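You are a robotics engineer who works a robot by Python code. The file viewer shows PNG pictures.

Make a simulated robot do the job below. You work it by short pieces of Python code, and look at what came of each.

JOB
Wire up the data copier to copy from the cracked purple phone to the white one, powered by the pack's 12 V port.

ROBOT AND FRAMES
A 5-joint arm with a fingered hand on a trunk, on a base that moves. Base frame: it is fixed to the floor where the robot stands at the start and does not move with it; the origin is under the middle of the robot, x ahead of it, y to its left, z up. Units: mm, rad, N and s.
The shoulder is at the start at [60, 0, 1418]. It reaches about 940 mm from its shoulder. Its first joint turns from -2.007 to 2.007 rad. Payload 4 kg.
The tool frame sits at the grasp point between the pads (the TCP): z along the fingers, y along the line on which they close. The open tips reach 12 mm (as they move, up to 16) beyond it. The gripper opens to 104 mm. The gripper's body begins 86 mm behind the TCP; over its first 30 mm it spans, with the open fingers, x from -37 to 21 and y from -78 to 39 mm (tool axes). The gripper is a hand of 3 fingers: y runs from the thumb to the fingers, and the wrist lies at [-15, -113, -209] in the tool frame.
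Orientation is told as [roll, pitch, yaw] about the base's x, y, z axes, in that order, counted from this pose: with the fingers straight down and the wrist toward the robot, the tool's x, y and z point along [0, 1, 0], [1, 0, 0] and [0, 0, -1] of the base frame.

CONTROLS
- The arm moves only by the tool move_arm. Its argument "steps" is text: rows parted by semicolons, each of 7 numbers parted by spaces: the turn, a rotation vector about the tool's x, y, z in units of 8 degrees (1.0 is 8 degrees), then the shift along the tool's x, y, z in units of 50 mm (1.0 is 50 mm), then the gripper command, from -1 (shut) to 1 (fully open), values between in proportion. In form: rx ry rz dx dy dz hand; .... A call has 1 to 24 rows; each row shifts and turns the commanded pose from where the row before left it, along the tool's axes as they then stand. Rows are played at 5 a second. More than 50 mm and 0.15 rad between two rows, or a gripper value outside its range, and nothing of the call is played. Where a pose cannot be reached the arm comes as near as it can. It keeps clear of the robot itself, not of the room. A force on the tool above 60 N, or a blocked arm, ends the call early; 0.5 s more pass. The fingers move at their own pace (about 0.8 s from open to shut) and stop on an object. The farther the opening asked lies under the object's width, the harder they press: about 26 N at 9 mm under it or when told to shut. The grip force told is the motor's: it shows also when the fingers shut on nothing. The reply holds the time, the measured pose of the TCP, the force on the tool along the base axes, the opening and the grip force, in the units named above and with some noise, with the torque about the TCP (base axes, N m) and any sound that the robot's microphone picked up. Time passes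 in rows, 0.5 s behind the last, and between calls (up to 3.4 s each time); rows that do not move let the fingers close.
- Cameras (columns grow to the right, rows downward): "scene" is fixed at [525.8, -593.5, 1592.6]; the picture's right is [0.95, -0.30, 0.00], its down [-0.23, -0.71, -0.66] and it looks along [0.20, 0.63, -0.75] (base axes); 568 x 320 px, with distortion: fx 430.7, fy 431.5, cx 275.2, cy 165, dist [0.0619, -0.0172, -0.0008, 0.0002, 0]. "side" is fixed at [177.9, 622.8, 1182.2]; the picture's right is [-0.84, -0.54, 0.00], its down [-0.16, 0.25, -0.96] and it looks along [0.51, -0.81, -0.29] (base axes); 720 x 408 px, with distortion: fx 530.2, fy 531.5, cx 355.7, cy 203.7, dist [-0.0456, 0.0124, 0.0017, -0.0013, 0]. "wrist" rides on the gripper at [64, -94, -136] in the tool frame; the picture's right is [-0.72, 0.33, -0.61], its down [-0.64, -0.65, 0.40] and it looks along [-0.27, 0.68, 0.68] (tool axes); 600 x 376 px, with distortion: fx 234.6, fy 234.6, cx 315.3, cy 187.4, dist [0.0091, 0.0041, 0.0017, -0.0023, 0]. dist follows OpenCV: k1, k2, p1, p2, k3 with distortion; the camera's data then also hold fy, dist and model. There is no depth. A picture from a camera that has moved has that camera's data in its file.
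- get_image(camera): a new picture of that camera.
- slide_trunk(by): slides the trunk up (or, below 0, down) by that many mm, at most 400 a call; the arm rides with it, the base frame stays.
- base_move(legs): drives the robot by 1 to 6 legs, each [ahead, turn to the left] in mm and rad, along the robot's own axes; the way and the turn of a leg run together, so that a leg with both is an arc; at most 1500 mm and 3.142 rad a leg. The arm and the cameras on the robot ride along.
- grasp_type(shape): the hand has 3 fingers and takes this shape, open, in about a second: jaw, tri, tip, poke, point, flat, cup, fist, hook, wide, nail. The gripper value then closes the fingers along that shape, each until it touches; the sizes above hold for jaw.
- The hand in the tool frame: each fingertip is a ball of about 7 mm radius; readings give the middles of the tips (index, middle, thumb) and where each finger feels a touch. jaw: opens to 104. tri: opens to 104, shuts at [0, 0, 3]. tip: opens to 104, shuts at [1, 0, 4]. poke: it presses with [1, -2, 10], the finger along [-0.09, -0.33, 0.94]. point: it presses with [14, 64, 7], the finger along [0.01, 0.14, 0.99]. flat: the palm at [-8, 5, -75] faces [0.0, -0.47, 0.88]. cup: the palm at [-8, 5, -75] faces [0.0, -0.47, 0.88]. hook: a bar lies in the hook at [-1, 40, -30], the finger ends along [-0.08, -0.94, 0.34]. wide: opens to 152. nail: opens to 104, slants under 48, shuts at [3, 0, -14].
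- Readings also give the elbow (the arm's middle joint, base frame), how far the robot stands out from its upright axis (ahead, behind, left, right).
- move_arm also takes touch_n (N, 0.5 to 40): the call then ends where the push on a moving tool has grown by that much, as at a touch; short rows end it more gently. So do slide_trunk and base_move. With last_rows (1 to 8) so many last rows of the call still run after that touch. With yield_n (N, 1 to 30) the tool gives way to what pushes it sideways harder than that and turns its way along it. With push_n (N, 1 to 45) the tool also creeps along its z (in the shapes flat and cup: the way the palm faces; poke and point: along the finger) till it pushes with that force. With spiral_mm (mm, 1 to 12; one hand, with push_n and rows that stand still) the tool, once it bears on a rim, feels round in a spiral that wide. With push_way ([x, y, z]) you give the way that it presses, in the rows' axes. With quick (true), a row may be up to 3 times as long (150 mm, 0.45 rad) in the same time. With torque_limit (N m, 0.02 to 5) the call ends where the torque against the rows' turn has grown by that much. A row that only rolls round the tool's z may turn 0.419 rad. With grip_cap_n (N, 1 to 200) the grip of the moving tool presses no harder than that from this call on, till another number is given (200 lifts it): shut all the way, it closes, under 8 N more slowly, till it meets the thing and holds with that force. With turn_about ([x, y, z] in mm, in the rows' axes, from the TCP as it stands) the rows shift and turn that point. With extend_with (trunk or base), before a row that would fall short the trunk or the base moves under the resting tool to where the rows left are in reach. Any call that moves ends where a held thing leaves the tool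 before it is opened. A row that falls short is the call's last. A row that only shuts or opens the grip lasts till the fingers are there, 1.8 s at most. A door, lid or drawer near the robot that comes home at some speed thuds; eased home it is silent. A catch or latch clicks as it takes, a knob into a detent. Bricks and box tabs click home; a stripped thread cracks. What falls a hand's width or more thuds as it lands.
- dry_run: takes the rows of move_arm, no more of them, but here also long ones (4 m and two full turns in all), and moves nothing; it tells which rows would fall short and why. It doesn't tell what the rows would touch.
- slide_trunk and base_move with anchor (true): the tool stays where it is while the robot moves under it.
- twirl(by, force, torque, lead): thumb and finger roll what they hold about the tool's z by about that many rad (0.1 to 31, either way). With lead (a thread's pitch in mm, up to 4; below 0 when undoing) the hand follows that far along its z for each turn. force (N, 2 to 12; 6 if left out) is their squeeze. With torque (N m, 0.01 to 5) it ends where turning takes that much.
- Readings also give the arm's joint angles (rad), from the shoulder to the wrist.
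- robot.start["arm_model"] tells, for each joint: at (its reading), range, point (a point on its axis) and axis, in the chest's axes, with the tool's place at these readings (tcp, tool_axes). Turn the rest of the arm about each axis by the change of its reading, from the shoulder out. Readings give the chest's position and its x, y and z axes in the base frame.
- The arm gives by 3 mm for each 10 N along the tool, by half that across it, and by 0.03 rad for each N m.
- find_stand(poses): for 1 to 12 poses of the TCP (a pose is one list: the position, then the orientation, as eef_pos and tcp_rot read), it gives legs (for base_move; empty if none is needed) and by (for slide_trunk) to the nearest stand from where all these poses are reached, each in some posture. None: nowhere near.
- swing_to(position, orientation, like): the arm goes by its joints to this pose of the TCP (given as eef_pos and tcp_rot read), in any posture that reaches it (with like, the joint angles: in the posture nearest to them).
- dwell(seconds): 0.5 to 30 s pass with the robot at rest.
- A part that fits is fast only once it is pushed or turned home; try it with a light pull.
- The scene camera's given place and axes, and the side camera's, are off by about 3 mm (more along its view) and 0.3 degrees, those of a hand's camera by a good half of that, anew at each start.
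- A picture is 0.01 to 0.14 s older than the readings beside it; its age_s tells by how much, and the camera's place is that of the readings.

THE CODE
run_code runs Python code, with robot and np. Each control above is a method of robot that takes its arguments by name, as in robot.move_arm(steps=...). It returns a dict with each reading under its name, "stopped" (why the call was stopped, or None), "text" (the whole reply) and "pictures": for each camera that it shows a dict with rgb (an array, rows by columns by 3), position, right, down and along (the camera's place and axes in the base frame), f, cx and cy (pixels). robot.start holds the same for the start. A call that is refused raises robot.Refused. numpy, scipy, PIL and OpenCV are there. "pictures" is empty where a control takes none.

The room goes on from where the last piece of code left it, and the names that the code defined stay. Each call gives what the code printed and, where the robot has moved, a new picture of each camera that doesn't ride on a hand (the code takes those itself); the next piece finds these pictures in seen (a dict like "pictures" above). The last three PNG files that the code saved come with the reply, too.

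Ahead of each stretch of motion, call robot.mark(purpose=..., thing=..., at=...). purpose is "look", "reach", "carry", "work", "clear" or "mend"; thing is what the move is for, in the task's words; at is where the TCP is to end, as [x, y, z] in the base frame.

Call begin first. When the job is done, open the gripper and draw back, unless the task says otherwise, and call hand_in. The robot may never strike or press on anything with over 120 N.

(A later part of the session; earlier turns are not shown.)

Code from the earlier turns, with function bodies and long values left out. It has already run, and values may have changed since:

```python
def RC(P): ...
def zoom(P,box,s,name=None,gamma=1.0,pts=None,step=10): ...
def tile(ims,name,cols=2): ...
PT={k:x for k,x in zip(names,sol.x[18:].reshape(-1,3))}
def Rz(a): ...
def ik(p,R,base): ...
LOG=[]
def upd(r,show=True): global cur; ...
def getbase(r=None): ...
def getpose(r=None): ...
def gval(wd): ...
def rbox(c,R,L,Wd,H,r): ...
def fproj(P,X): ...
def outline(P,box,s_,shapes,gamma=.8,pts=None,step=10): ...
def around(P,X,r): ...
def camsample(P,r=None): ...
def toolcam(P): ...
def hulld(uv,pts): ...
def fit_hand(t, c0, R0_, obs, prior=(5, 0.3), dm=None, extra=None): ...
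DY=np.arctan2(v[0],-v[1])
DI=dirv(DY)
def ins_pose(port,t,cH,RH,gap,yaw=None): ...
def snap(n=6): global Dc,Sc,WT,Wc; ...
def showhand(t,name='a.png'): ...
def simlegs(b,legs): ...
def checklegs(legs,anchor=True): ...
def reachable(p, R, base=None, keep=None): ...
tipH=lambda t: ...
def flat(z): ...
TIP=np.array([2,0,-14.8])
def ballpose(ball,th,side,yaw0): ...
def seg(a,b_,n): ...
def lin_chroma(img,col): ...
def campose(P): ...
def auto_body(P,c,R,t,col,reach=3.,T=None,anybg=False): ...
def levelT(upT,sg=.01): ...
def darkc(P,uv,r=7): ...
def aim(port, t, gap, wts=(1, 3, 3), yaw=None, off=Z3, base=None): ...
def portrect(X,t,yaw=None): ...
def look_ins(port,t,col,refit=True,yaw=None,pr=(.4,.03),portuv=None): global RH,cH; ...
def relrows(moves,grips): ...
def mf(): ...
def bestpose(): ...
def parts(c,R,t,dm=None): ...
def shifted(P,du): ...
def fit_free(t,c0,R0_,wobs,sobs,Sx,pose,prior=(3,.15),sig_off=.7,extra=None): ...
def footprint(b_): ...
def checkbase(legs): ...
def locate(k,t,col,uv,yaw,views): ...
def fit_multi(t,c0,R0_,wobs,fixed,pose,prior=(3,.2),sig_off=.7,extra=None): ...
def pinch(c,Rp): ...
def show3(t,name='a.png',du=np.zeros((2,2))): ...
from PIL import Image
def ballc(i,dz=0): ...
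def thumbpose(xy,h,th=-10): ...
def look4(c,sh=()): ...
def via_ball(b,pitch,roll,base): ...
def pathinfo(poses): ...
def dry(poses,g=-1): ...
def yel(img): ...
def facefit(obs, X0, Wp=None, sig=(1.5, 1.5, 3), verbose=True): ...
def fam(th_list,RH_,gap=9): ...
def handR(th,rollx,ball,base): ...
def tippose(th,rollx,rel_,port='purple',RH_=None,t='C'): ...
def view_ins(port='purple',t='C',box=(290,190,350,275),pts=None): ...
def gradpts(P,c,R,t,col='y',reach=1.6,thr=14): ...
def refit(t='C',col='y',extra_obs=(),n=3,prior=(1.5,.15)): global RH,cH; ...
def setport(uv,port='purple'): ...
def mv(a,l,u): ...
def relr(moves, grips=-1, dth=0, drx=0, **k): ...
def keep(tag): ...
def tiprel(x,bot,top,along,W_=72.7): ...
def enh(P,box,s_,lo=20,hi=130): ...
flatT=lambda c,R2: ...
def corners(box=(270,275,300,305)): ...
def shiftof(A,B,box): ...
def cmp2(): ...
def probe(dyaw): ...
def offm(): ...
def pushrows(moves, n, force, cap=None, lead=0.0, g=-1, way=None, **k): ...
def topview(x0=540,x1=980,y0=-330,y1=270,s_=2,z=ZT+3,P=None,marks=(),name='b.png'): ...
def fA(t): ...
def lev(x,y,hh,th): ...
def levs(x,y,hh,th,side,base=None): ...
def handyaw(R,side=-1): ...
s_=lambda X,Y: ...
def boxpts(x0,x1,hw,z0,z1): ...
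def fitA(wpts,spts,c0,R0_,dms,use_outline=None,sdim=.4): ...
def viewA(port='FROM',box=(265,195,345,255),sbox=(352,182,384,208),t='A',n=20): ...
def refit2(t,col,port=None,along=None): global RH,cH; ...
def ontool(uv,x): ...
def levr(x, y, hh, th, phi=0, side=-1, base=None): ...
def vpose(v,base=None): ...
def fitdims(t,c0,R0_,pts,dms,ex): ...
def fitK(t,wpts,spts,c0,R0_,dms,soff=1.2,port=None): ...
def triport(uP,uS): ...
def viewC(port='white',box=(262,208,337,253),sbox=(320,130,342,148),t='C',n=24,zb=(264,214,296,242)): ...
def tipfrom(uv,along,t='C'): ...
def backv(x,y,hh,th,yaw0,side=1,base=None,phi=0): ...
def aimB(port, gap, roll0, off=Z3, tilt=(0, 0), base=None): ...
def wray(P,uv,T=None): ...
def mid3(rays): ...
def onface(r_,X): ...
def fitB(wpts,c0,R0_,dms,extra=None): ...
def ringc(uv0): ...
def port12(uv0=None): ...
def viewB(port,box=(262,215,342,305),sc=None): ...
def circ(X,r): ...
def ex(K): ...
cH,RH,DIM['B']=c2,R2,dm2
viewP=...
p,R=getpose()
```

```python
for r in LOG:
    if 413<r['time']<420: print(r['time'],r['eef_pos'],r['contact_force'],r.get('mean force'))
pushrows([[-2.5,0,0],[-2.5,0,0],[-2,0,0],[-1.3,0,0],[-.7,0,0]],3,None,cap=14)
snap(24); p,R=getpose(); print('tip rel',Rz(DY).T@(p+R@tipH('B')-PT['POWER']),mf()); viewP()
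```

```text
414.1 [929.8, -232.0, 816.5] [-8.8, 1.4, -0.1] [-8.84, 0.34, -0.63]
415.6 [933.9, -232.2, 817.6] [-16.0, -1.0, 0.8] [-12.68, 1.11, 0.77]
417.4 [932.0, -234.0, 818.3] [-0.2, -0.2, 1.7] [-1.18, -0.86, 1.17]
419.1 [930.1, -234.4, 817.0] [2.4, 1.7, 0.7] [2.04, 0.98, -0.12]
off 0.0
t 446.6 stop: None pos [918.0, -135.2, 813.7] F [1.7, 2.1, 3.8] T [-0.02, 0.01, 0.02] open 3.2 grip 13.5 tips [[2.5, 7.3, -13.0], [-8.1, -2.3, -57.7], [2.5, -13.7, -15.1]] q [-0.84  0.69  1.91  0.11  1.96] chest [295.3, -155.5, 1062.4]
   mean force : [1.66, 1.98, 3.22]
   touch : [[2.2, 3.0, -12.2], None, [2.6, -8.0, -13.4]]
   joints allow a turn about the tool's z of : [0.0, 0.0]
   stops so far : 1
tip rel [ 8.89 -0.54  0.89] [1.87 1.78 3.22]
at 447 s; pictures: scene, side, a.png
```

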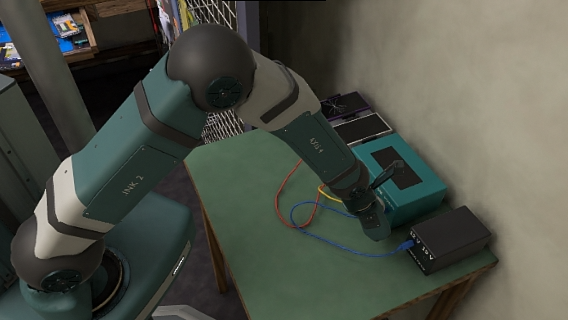

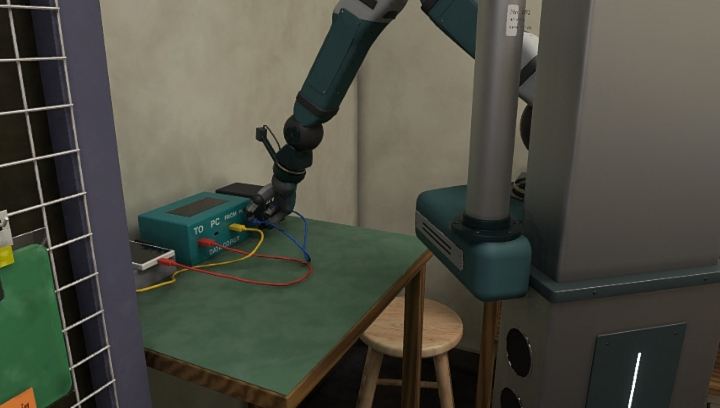

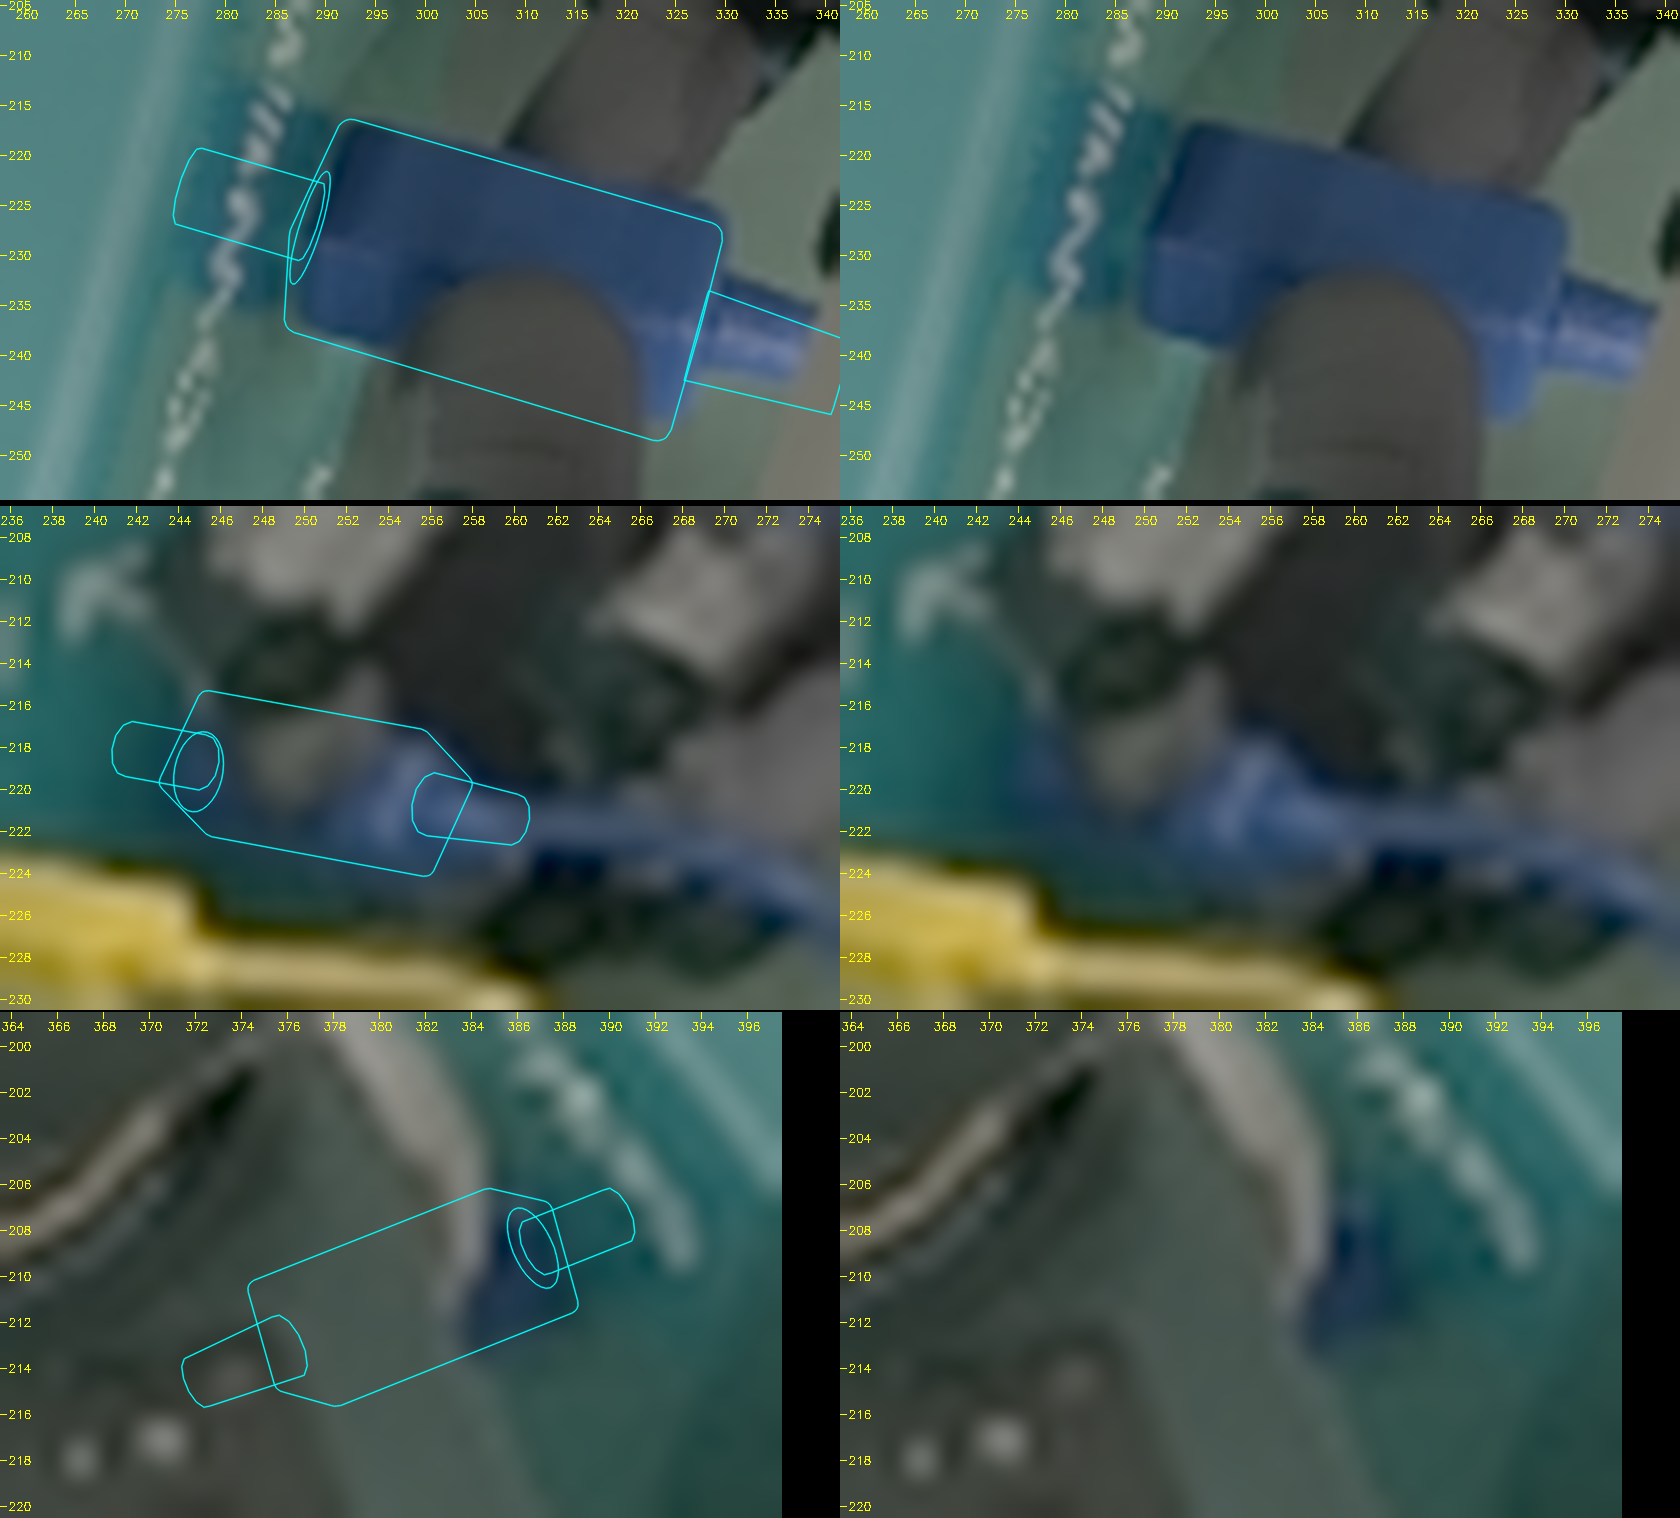

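```python
p,R=getpose(); u_=Rz(DY).T@R@RH[:,2]; print(u_)
mv=[np.r_[.7,.4,.8],np.r_[0,0,.3],np.r_[-1.5,0,0]+1.5*u_,np.r_[-4,0,0]+7*u_,np.r_[-8,0,1]+9*u_,np.r_[-13,0,10]+6*u_,np.r_[-20,-3,24],np.r_[-26,-2,32],np.r_[-26,0,32],np.r_[-20,0,24],np.r_[-9,0,11]]
gs=[gval(19)]+[gval(25)]*6+[gval(40),gval(75),1,1]
ps=[]; p_,R_=reachable(p,R)[:2]
for m in mv:
    b=p_+R_@TIP+Rz(DY)@m; p_,R_,_=reachable(b-R_@TIP,R_,keep=TIP); ps.append((p_,R_))
print(ps[-1][0],ik(*ps[-1],getbase())[0])
if dry(ps):
    robot.mark(purpose='clear',thing='blue power lead, second barrel plug',at=ps[-1][0].round().tolist())
    pushrows([m.tolist() for m in mv],2,None,g=gs+[1,1])
    snap(24)
    zoom(Wc,(0,0,600,376),3,'a.png',gamma=.7,step=40)
    zoom(Dc,(120,170,350,310),7,'b.png',gamma=.7,step=20)
    zoom(Sc,(260,80,510,290),6,'c.png',gamma=.7,step=20)
```

```text
[-0.01 -0.72  0.69]
[ 794.84 -171.18  965.05] [-0.77  0.07  2.31  0.33  1.96]
dry ok
off 0.0
t 449.8 stop: None pos [793.6, -170.1, 963.9] F [0.2, -0.4, 0.0] T [-0.01, -0.02, 0.02] open 99.1 grip 0.0 tips [[0.4, 59.8, 2.2], [-8.3, -3.8, -46.9], [-0.1, -59.2, 2.7]] q [-0.78  0.07  2.31  0.33  1.95] chest [295.4, -155.7, 1062.4]
   mean force : [-0.33, 0.09, 0.63]
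   joints allow a turn about the tool's z of : [0.0, 0.0]
   stops so far : 1
at 450 s; pictures: scene, side, a.png, b.png, c.png
```

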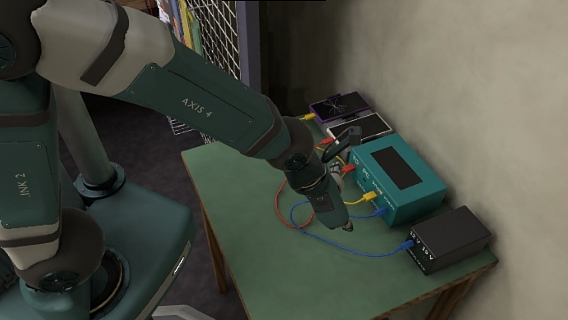

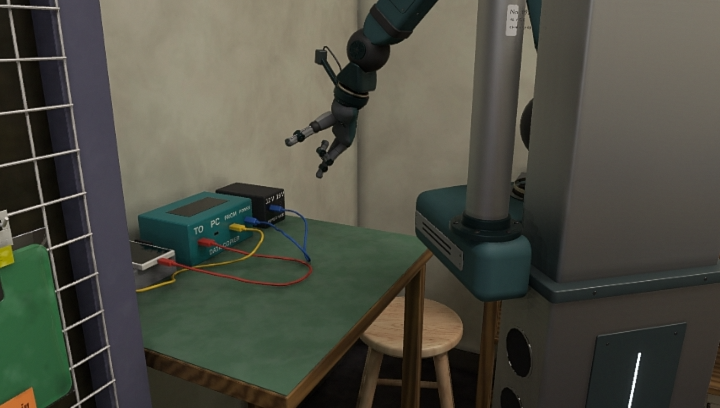

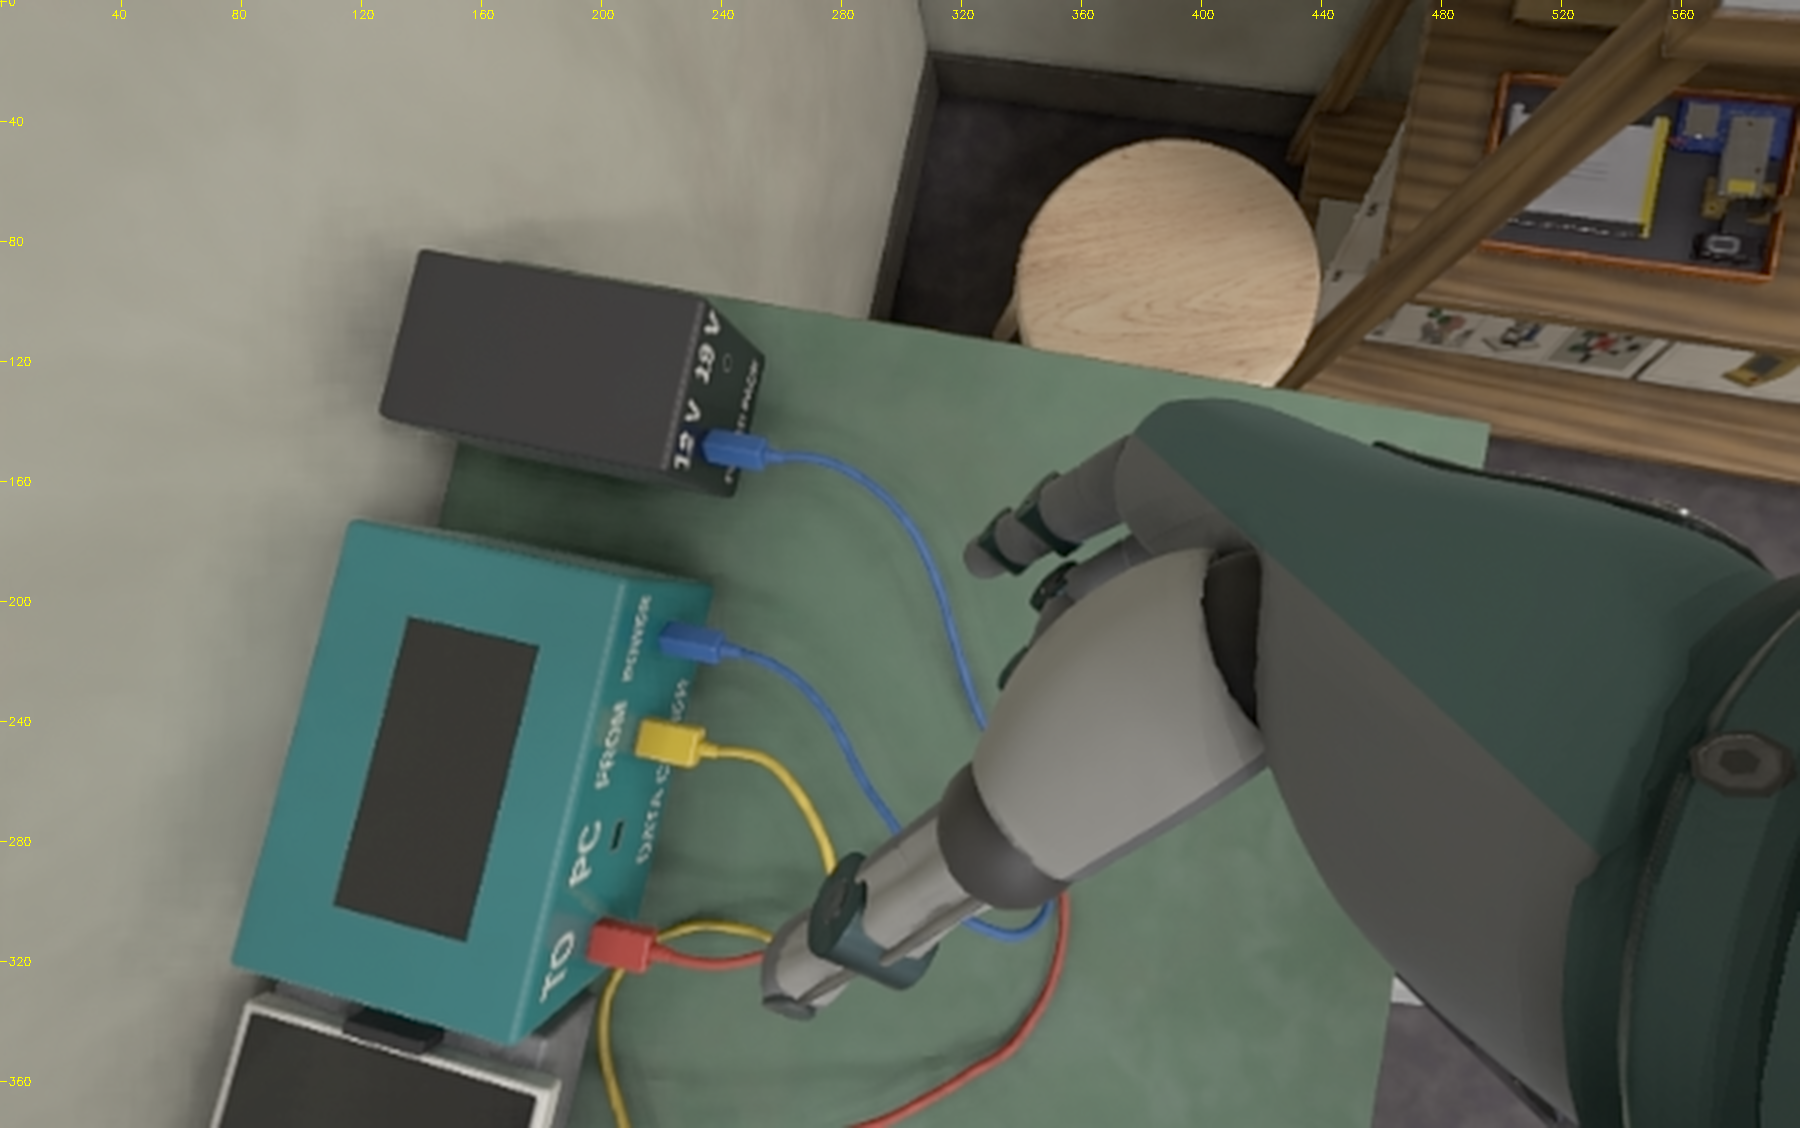

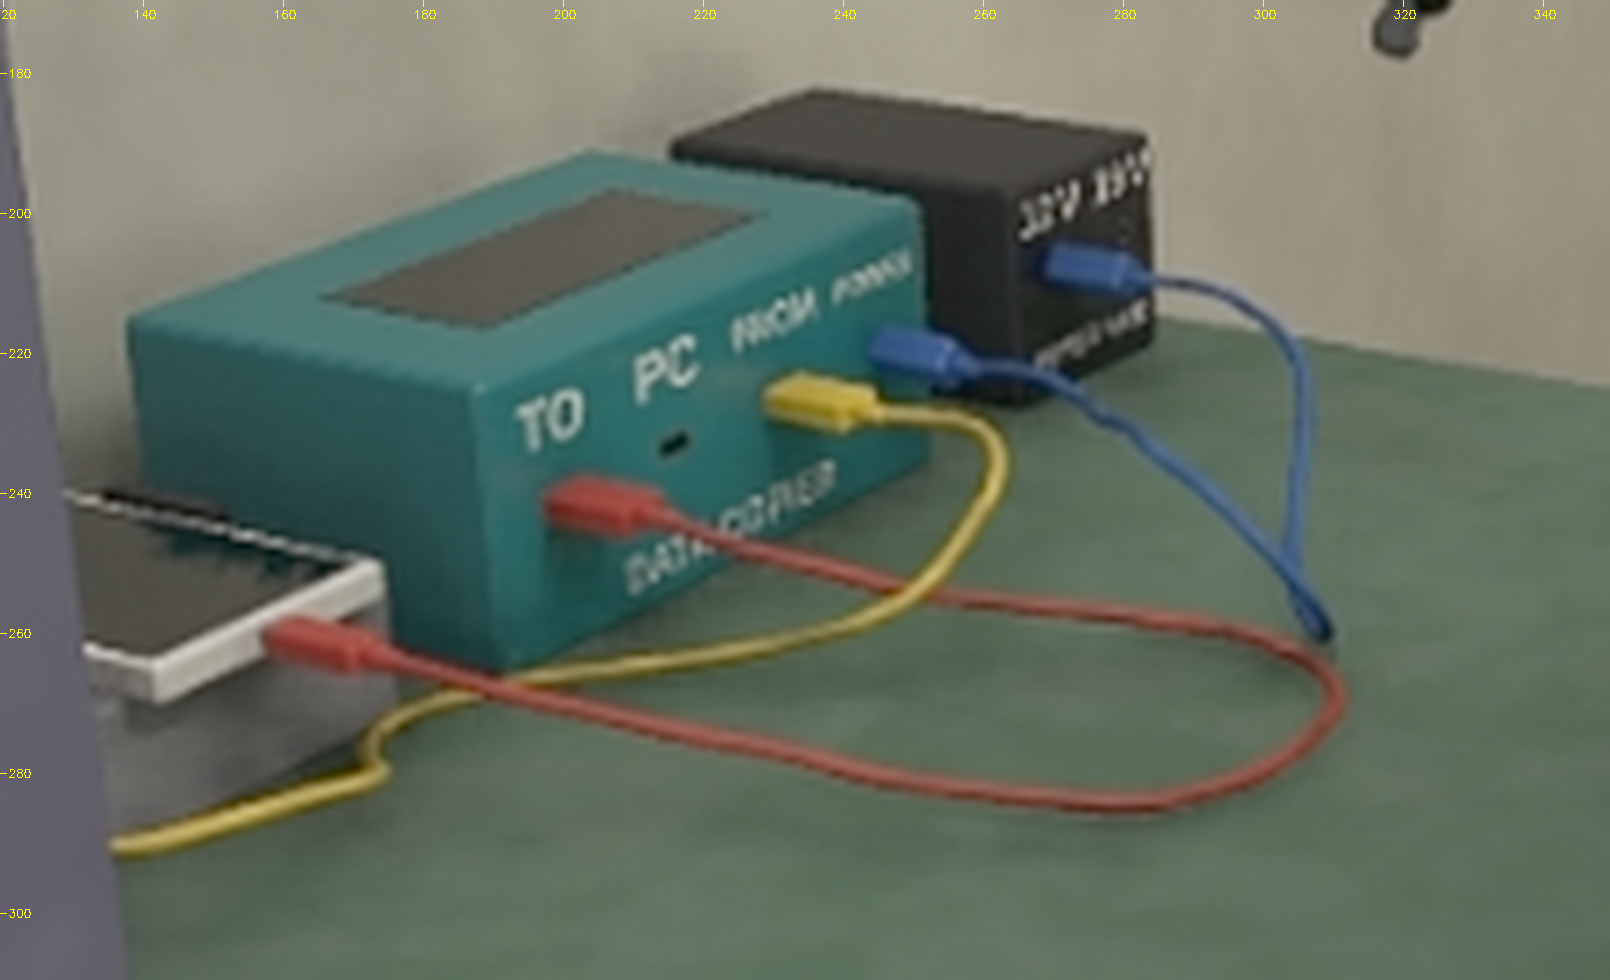

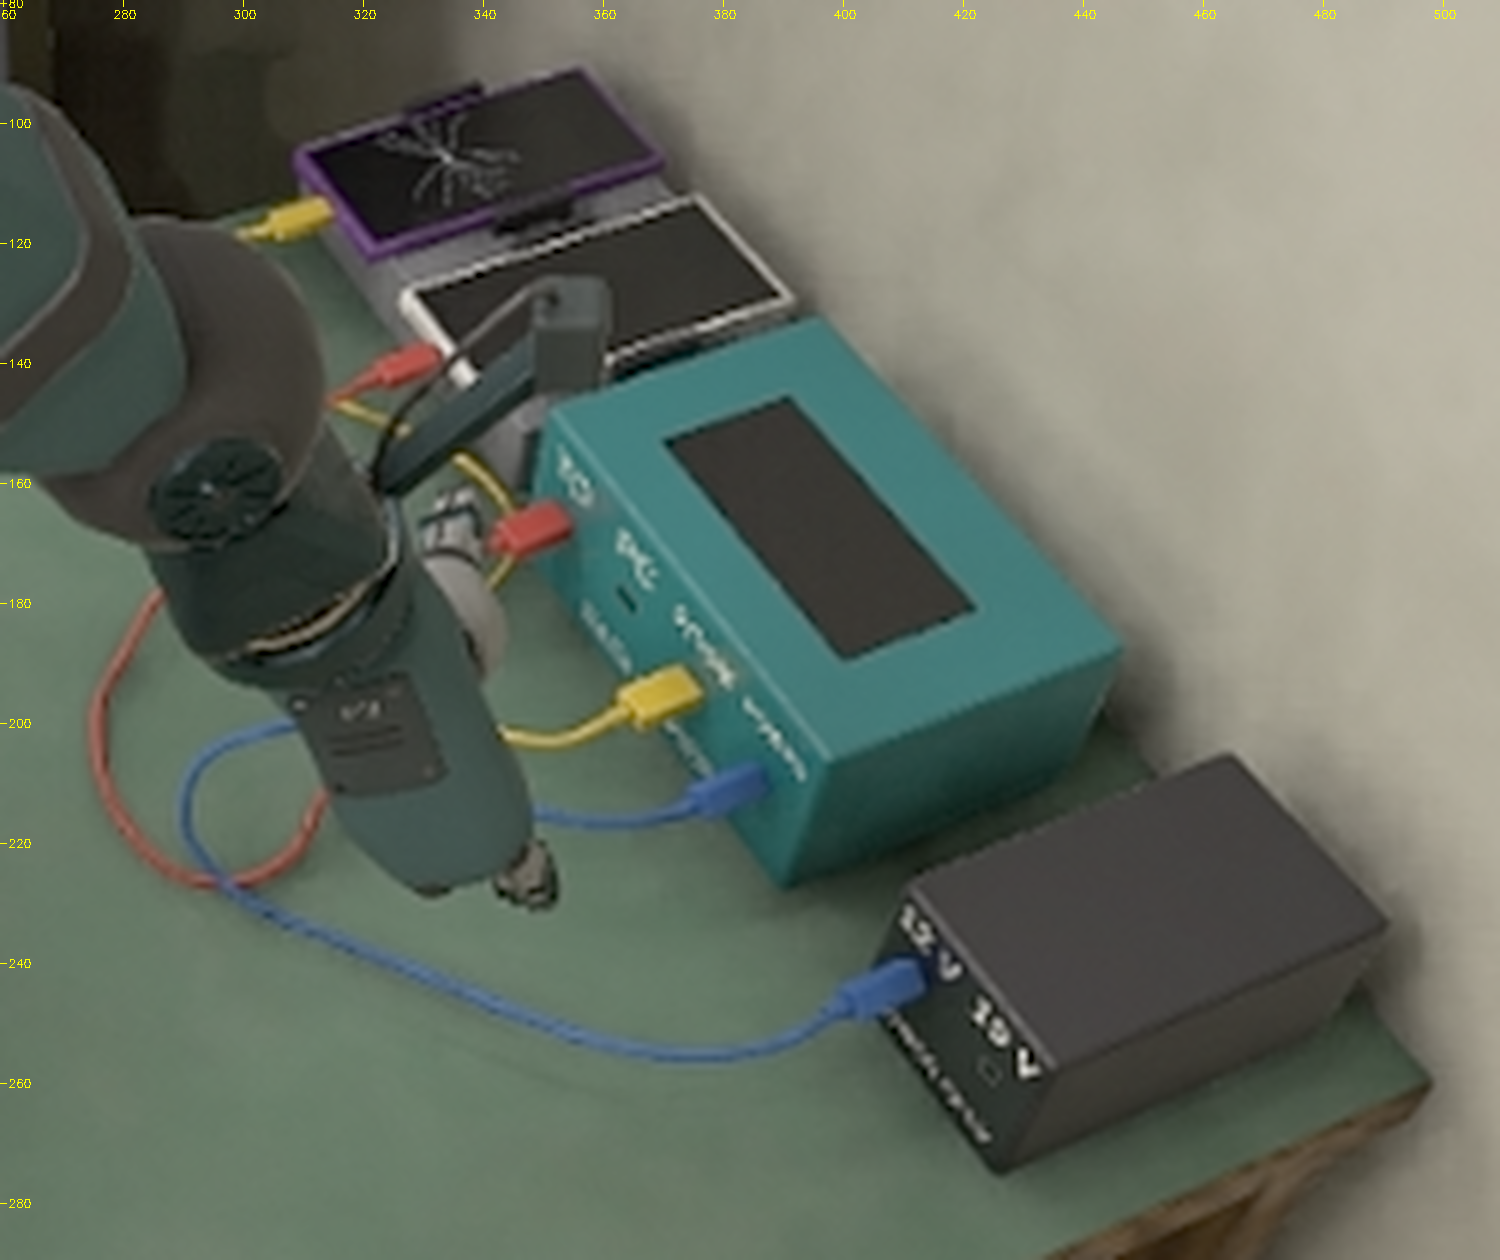

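```python
snap(30)
ims=[]
for k in('purple','white','TO','FROM','POWER','12V'):
    c=PT[k]-12*DI; ims.append(zoom(Sc,around(Sc,c,14),20,gamma=.65,step=5))
tile(ims,'a.png',3)
a0=robot.start['pictures']['scene']['rgb']; a1=np.clip(Sc['f32'],0,255).astype(np.uint8)
Image.fromarray(np.hstack([a0[70:300,260:520],a1[70:300,260:520]])).resize((1820,805),Image.BICUBIC).save('b.png')
b0_=robot.start['pictures']['side']['rgb']; b1_=np.clip(Dc['f32'],0,255).astype(np.uint8)
Image.fromarray(np.hstack([b0_[150:408,100:500],b1_[150:408,100:500]])).resize((1840,593),Image.BICUBIC).save('c.png')
```

```text
at 450 s; pictures: a.png, b.png, c.png
```

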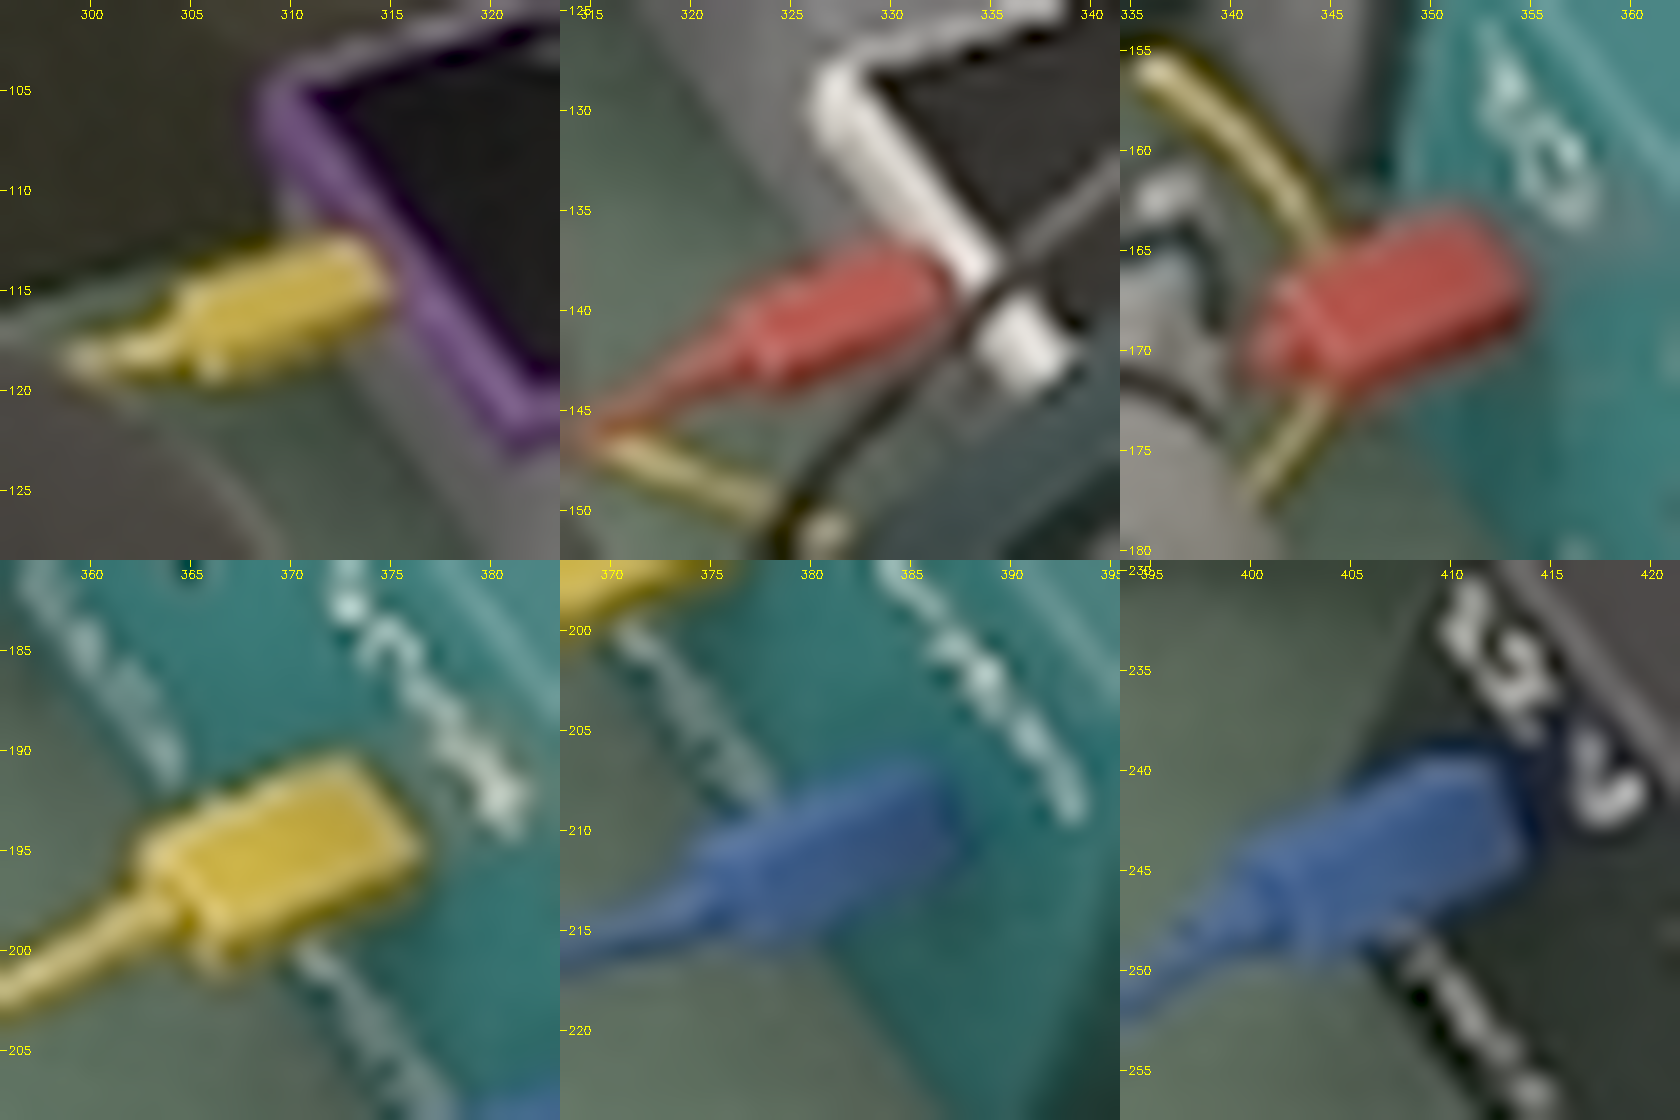

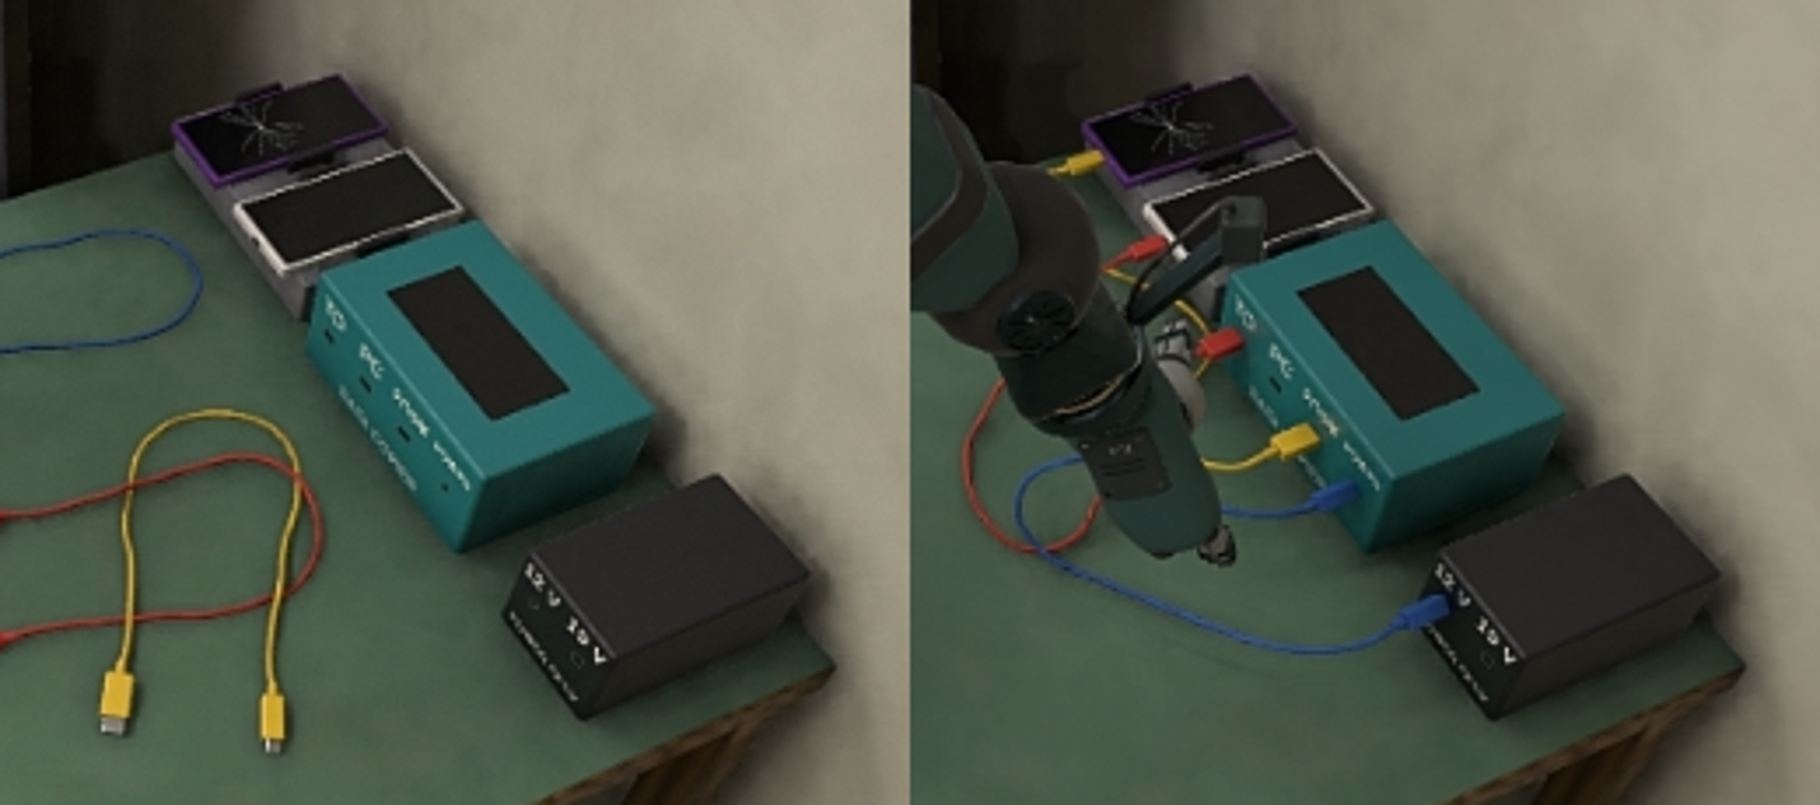

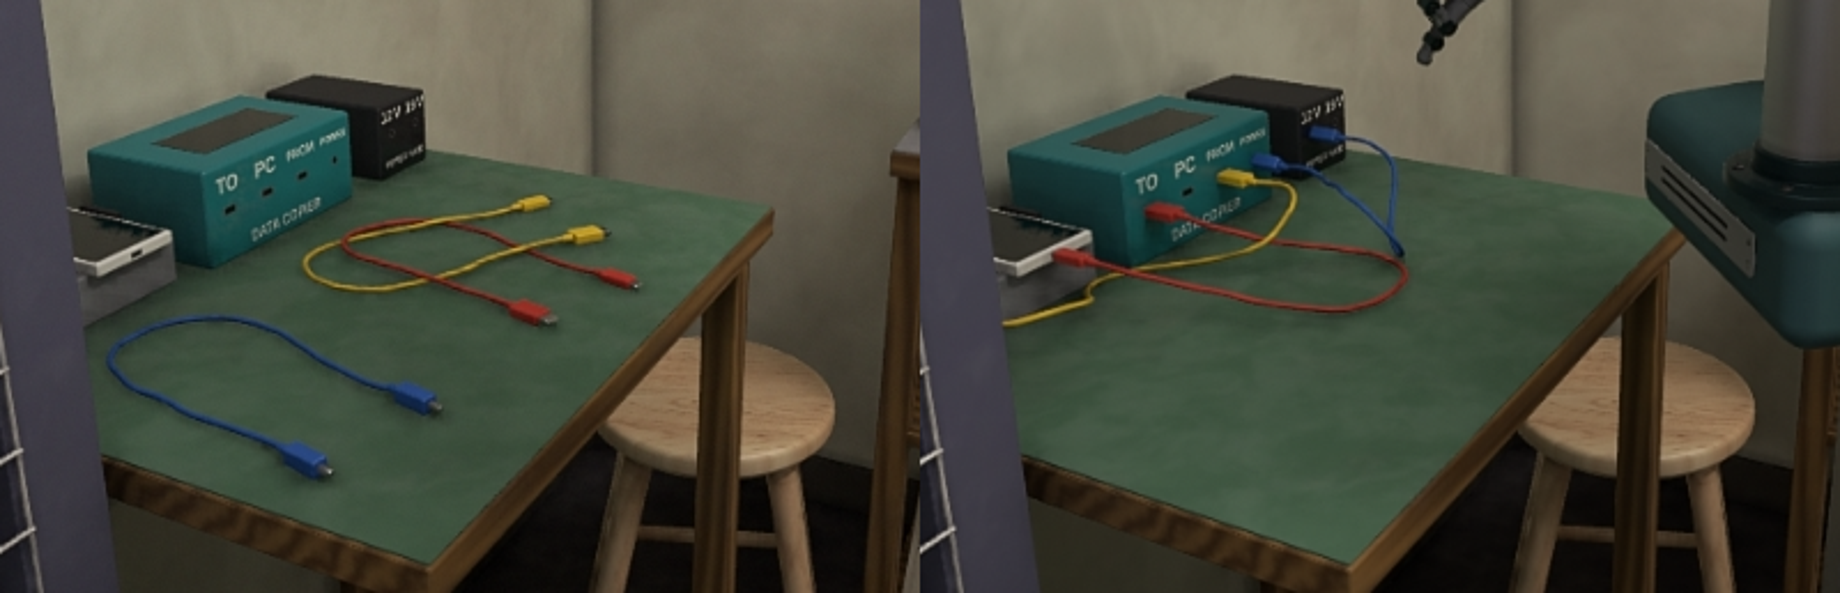

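Request:
hand_in()

```text
Handed in.
```

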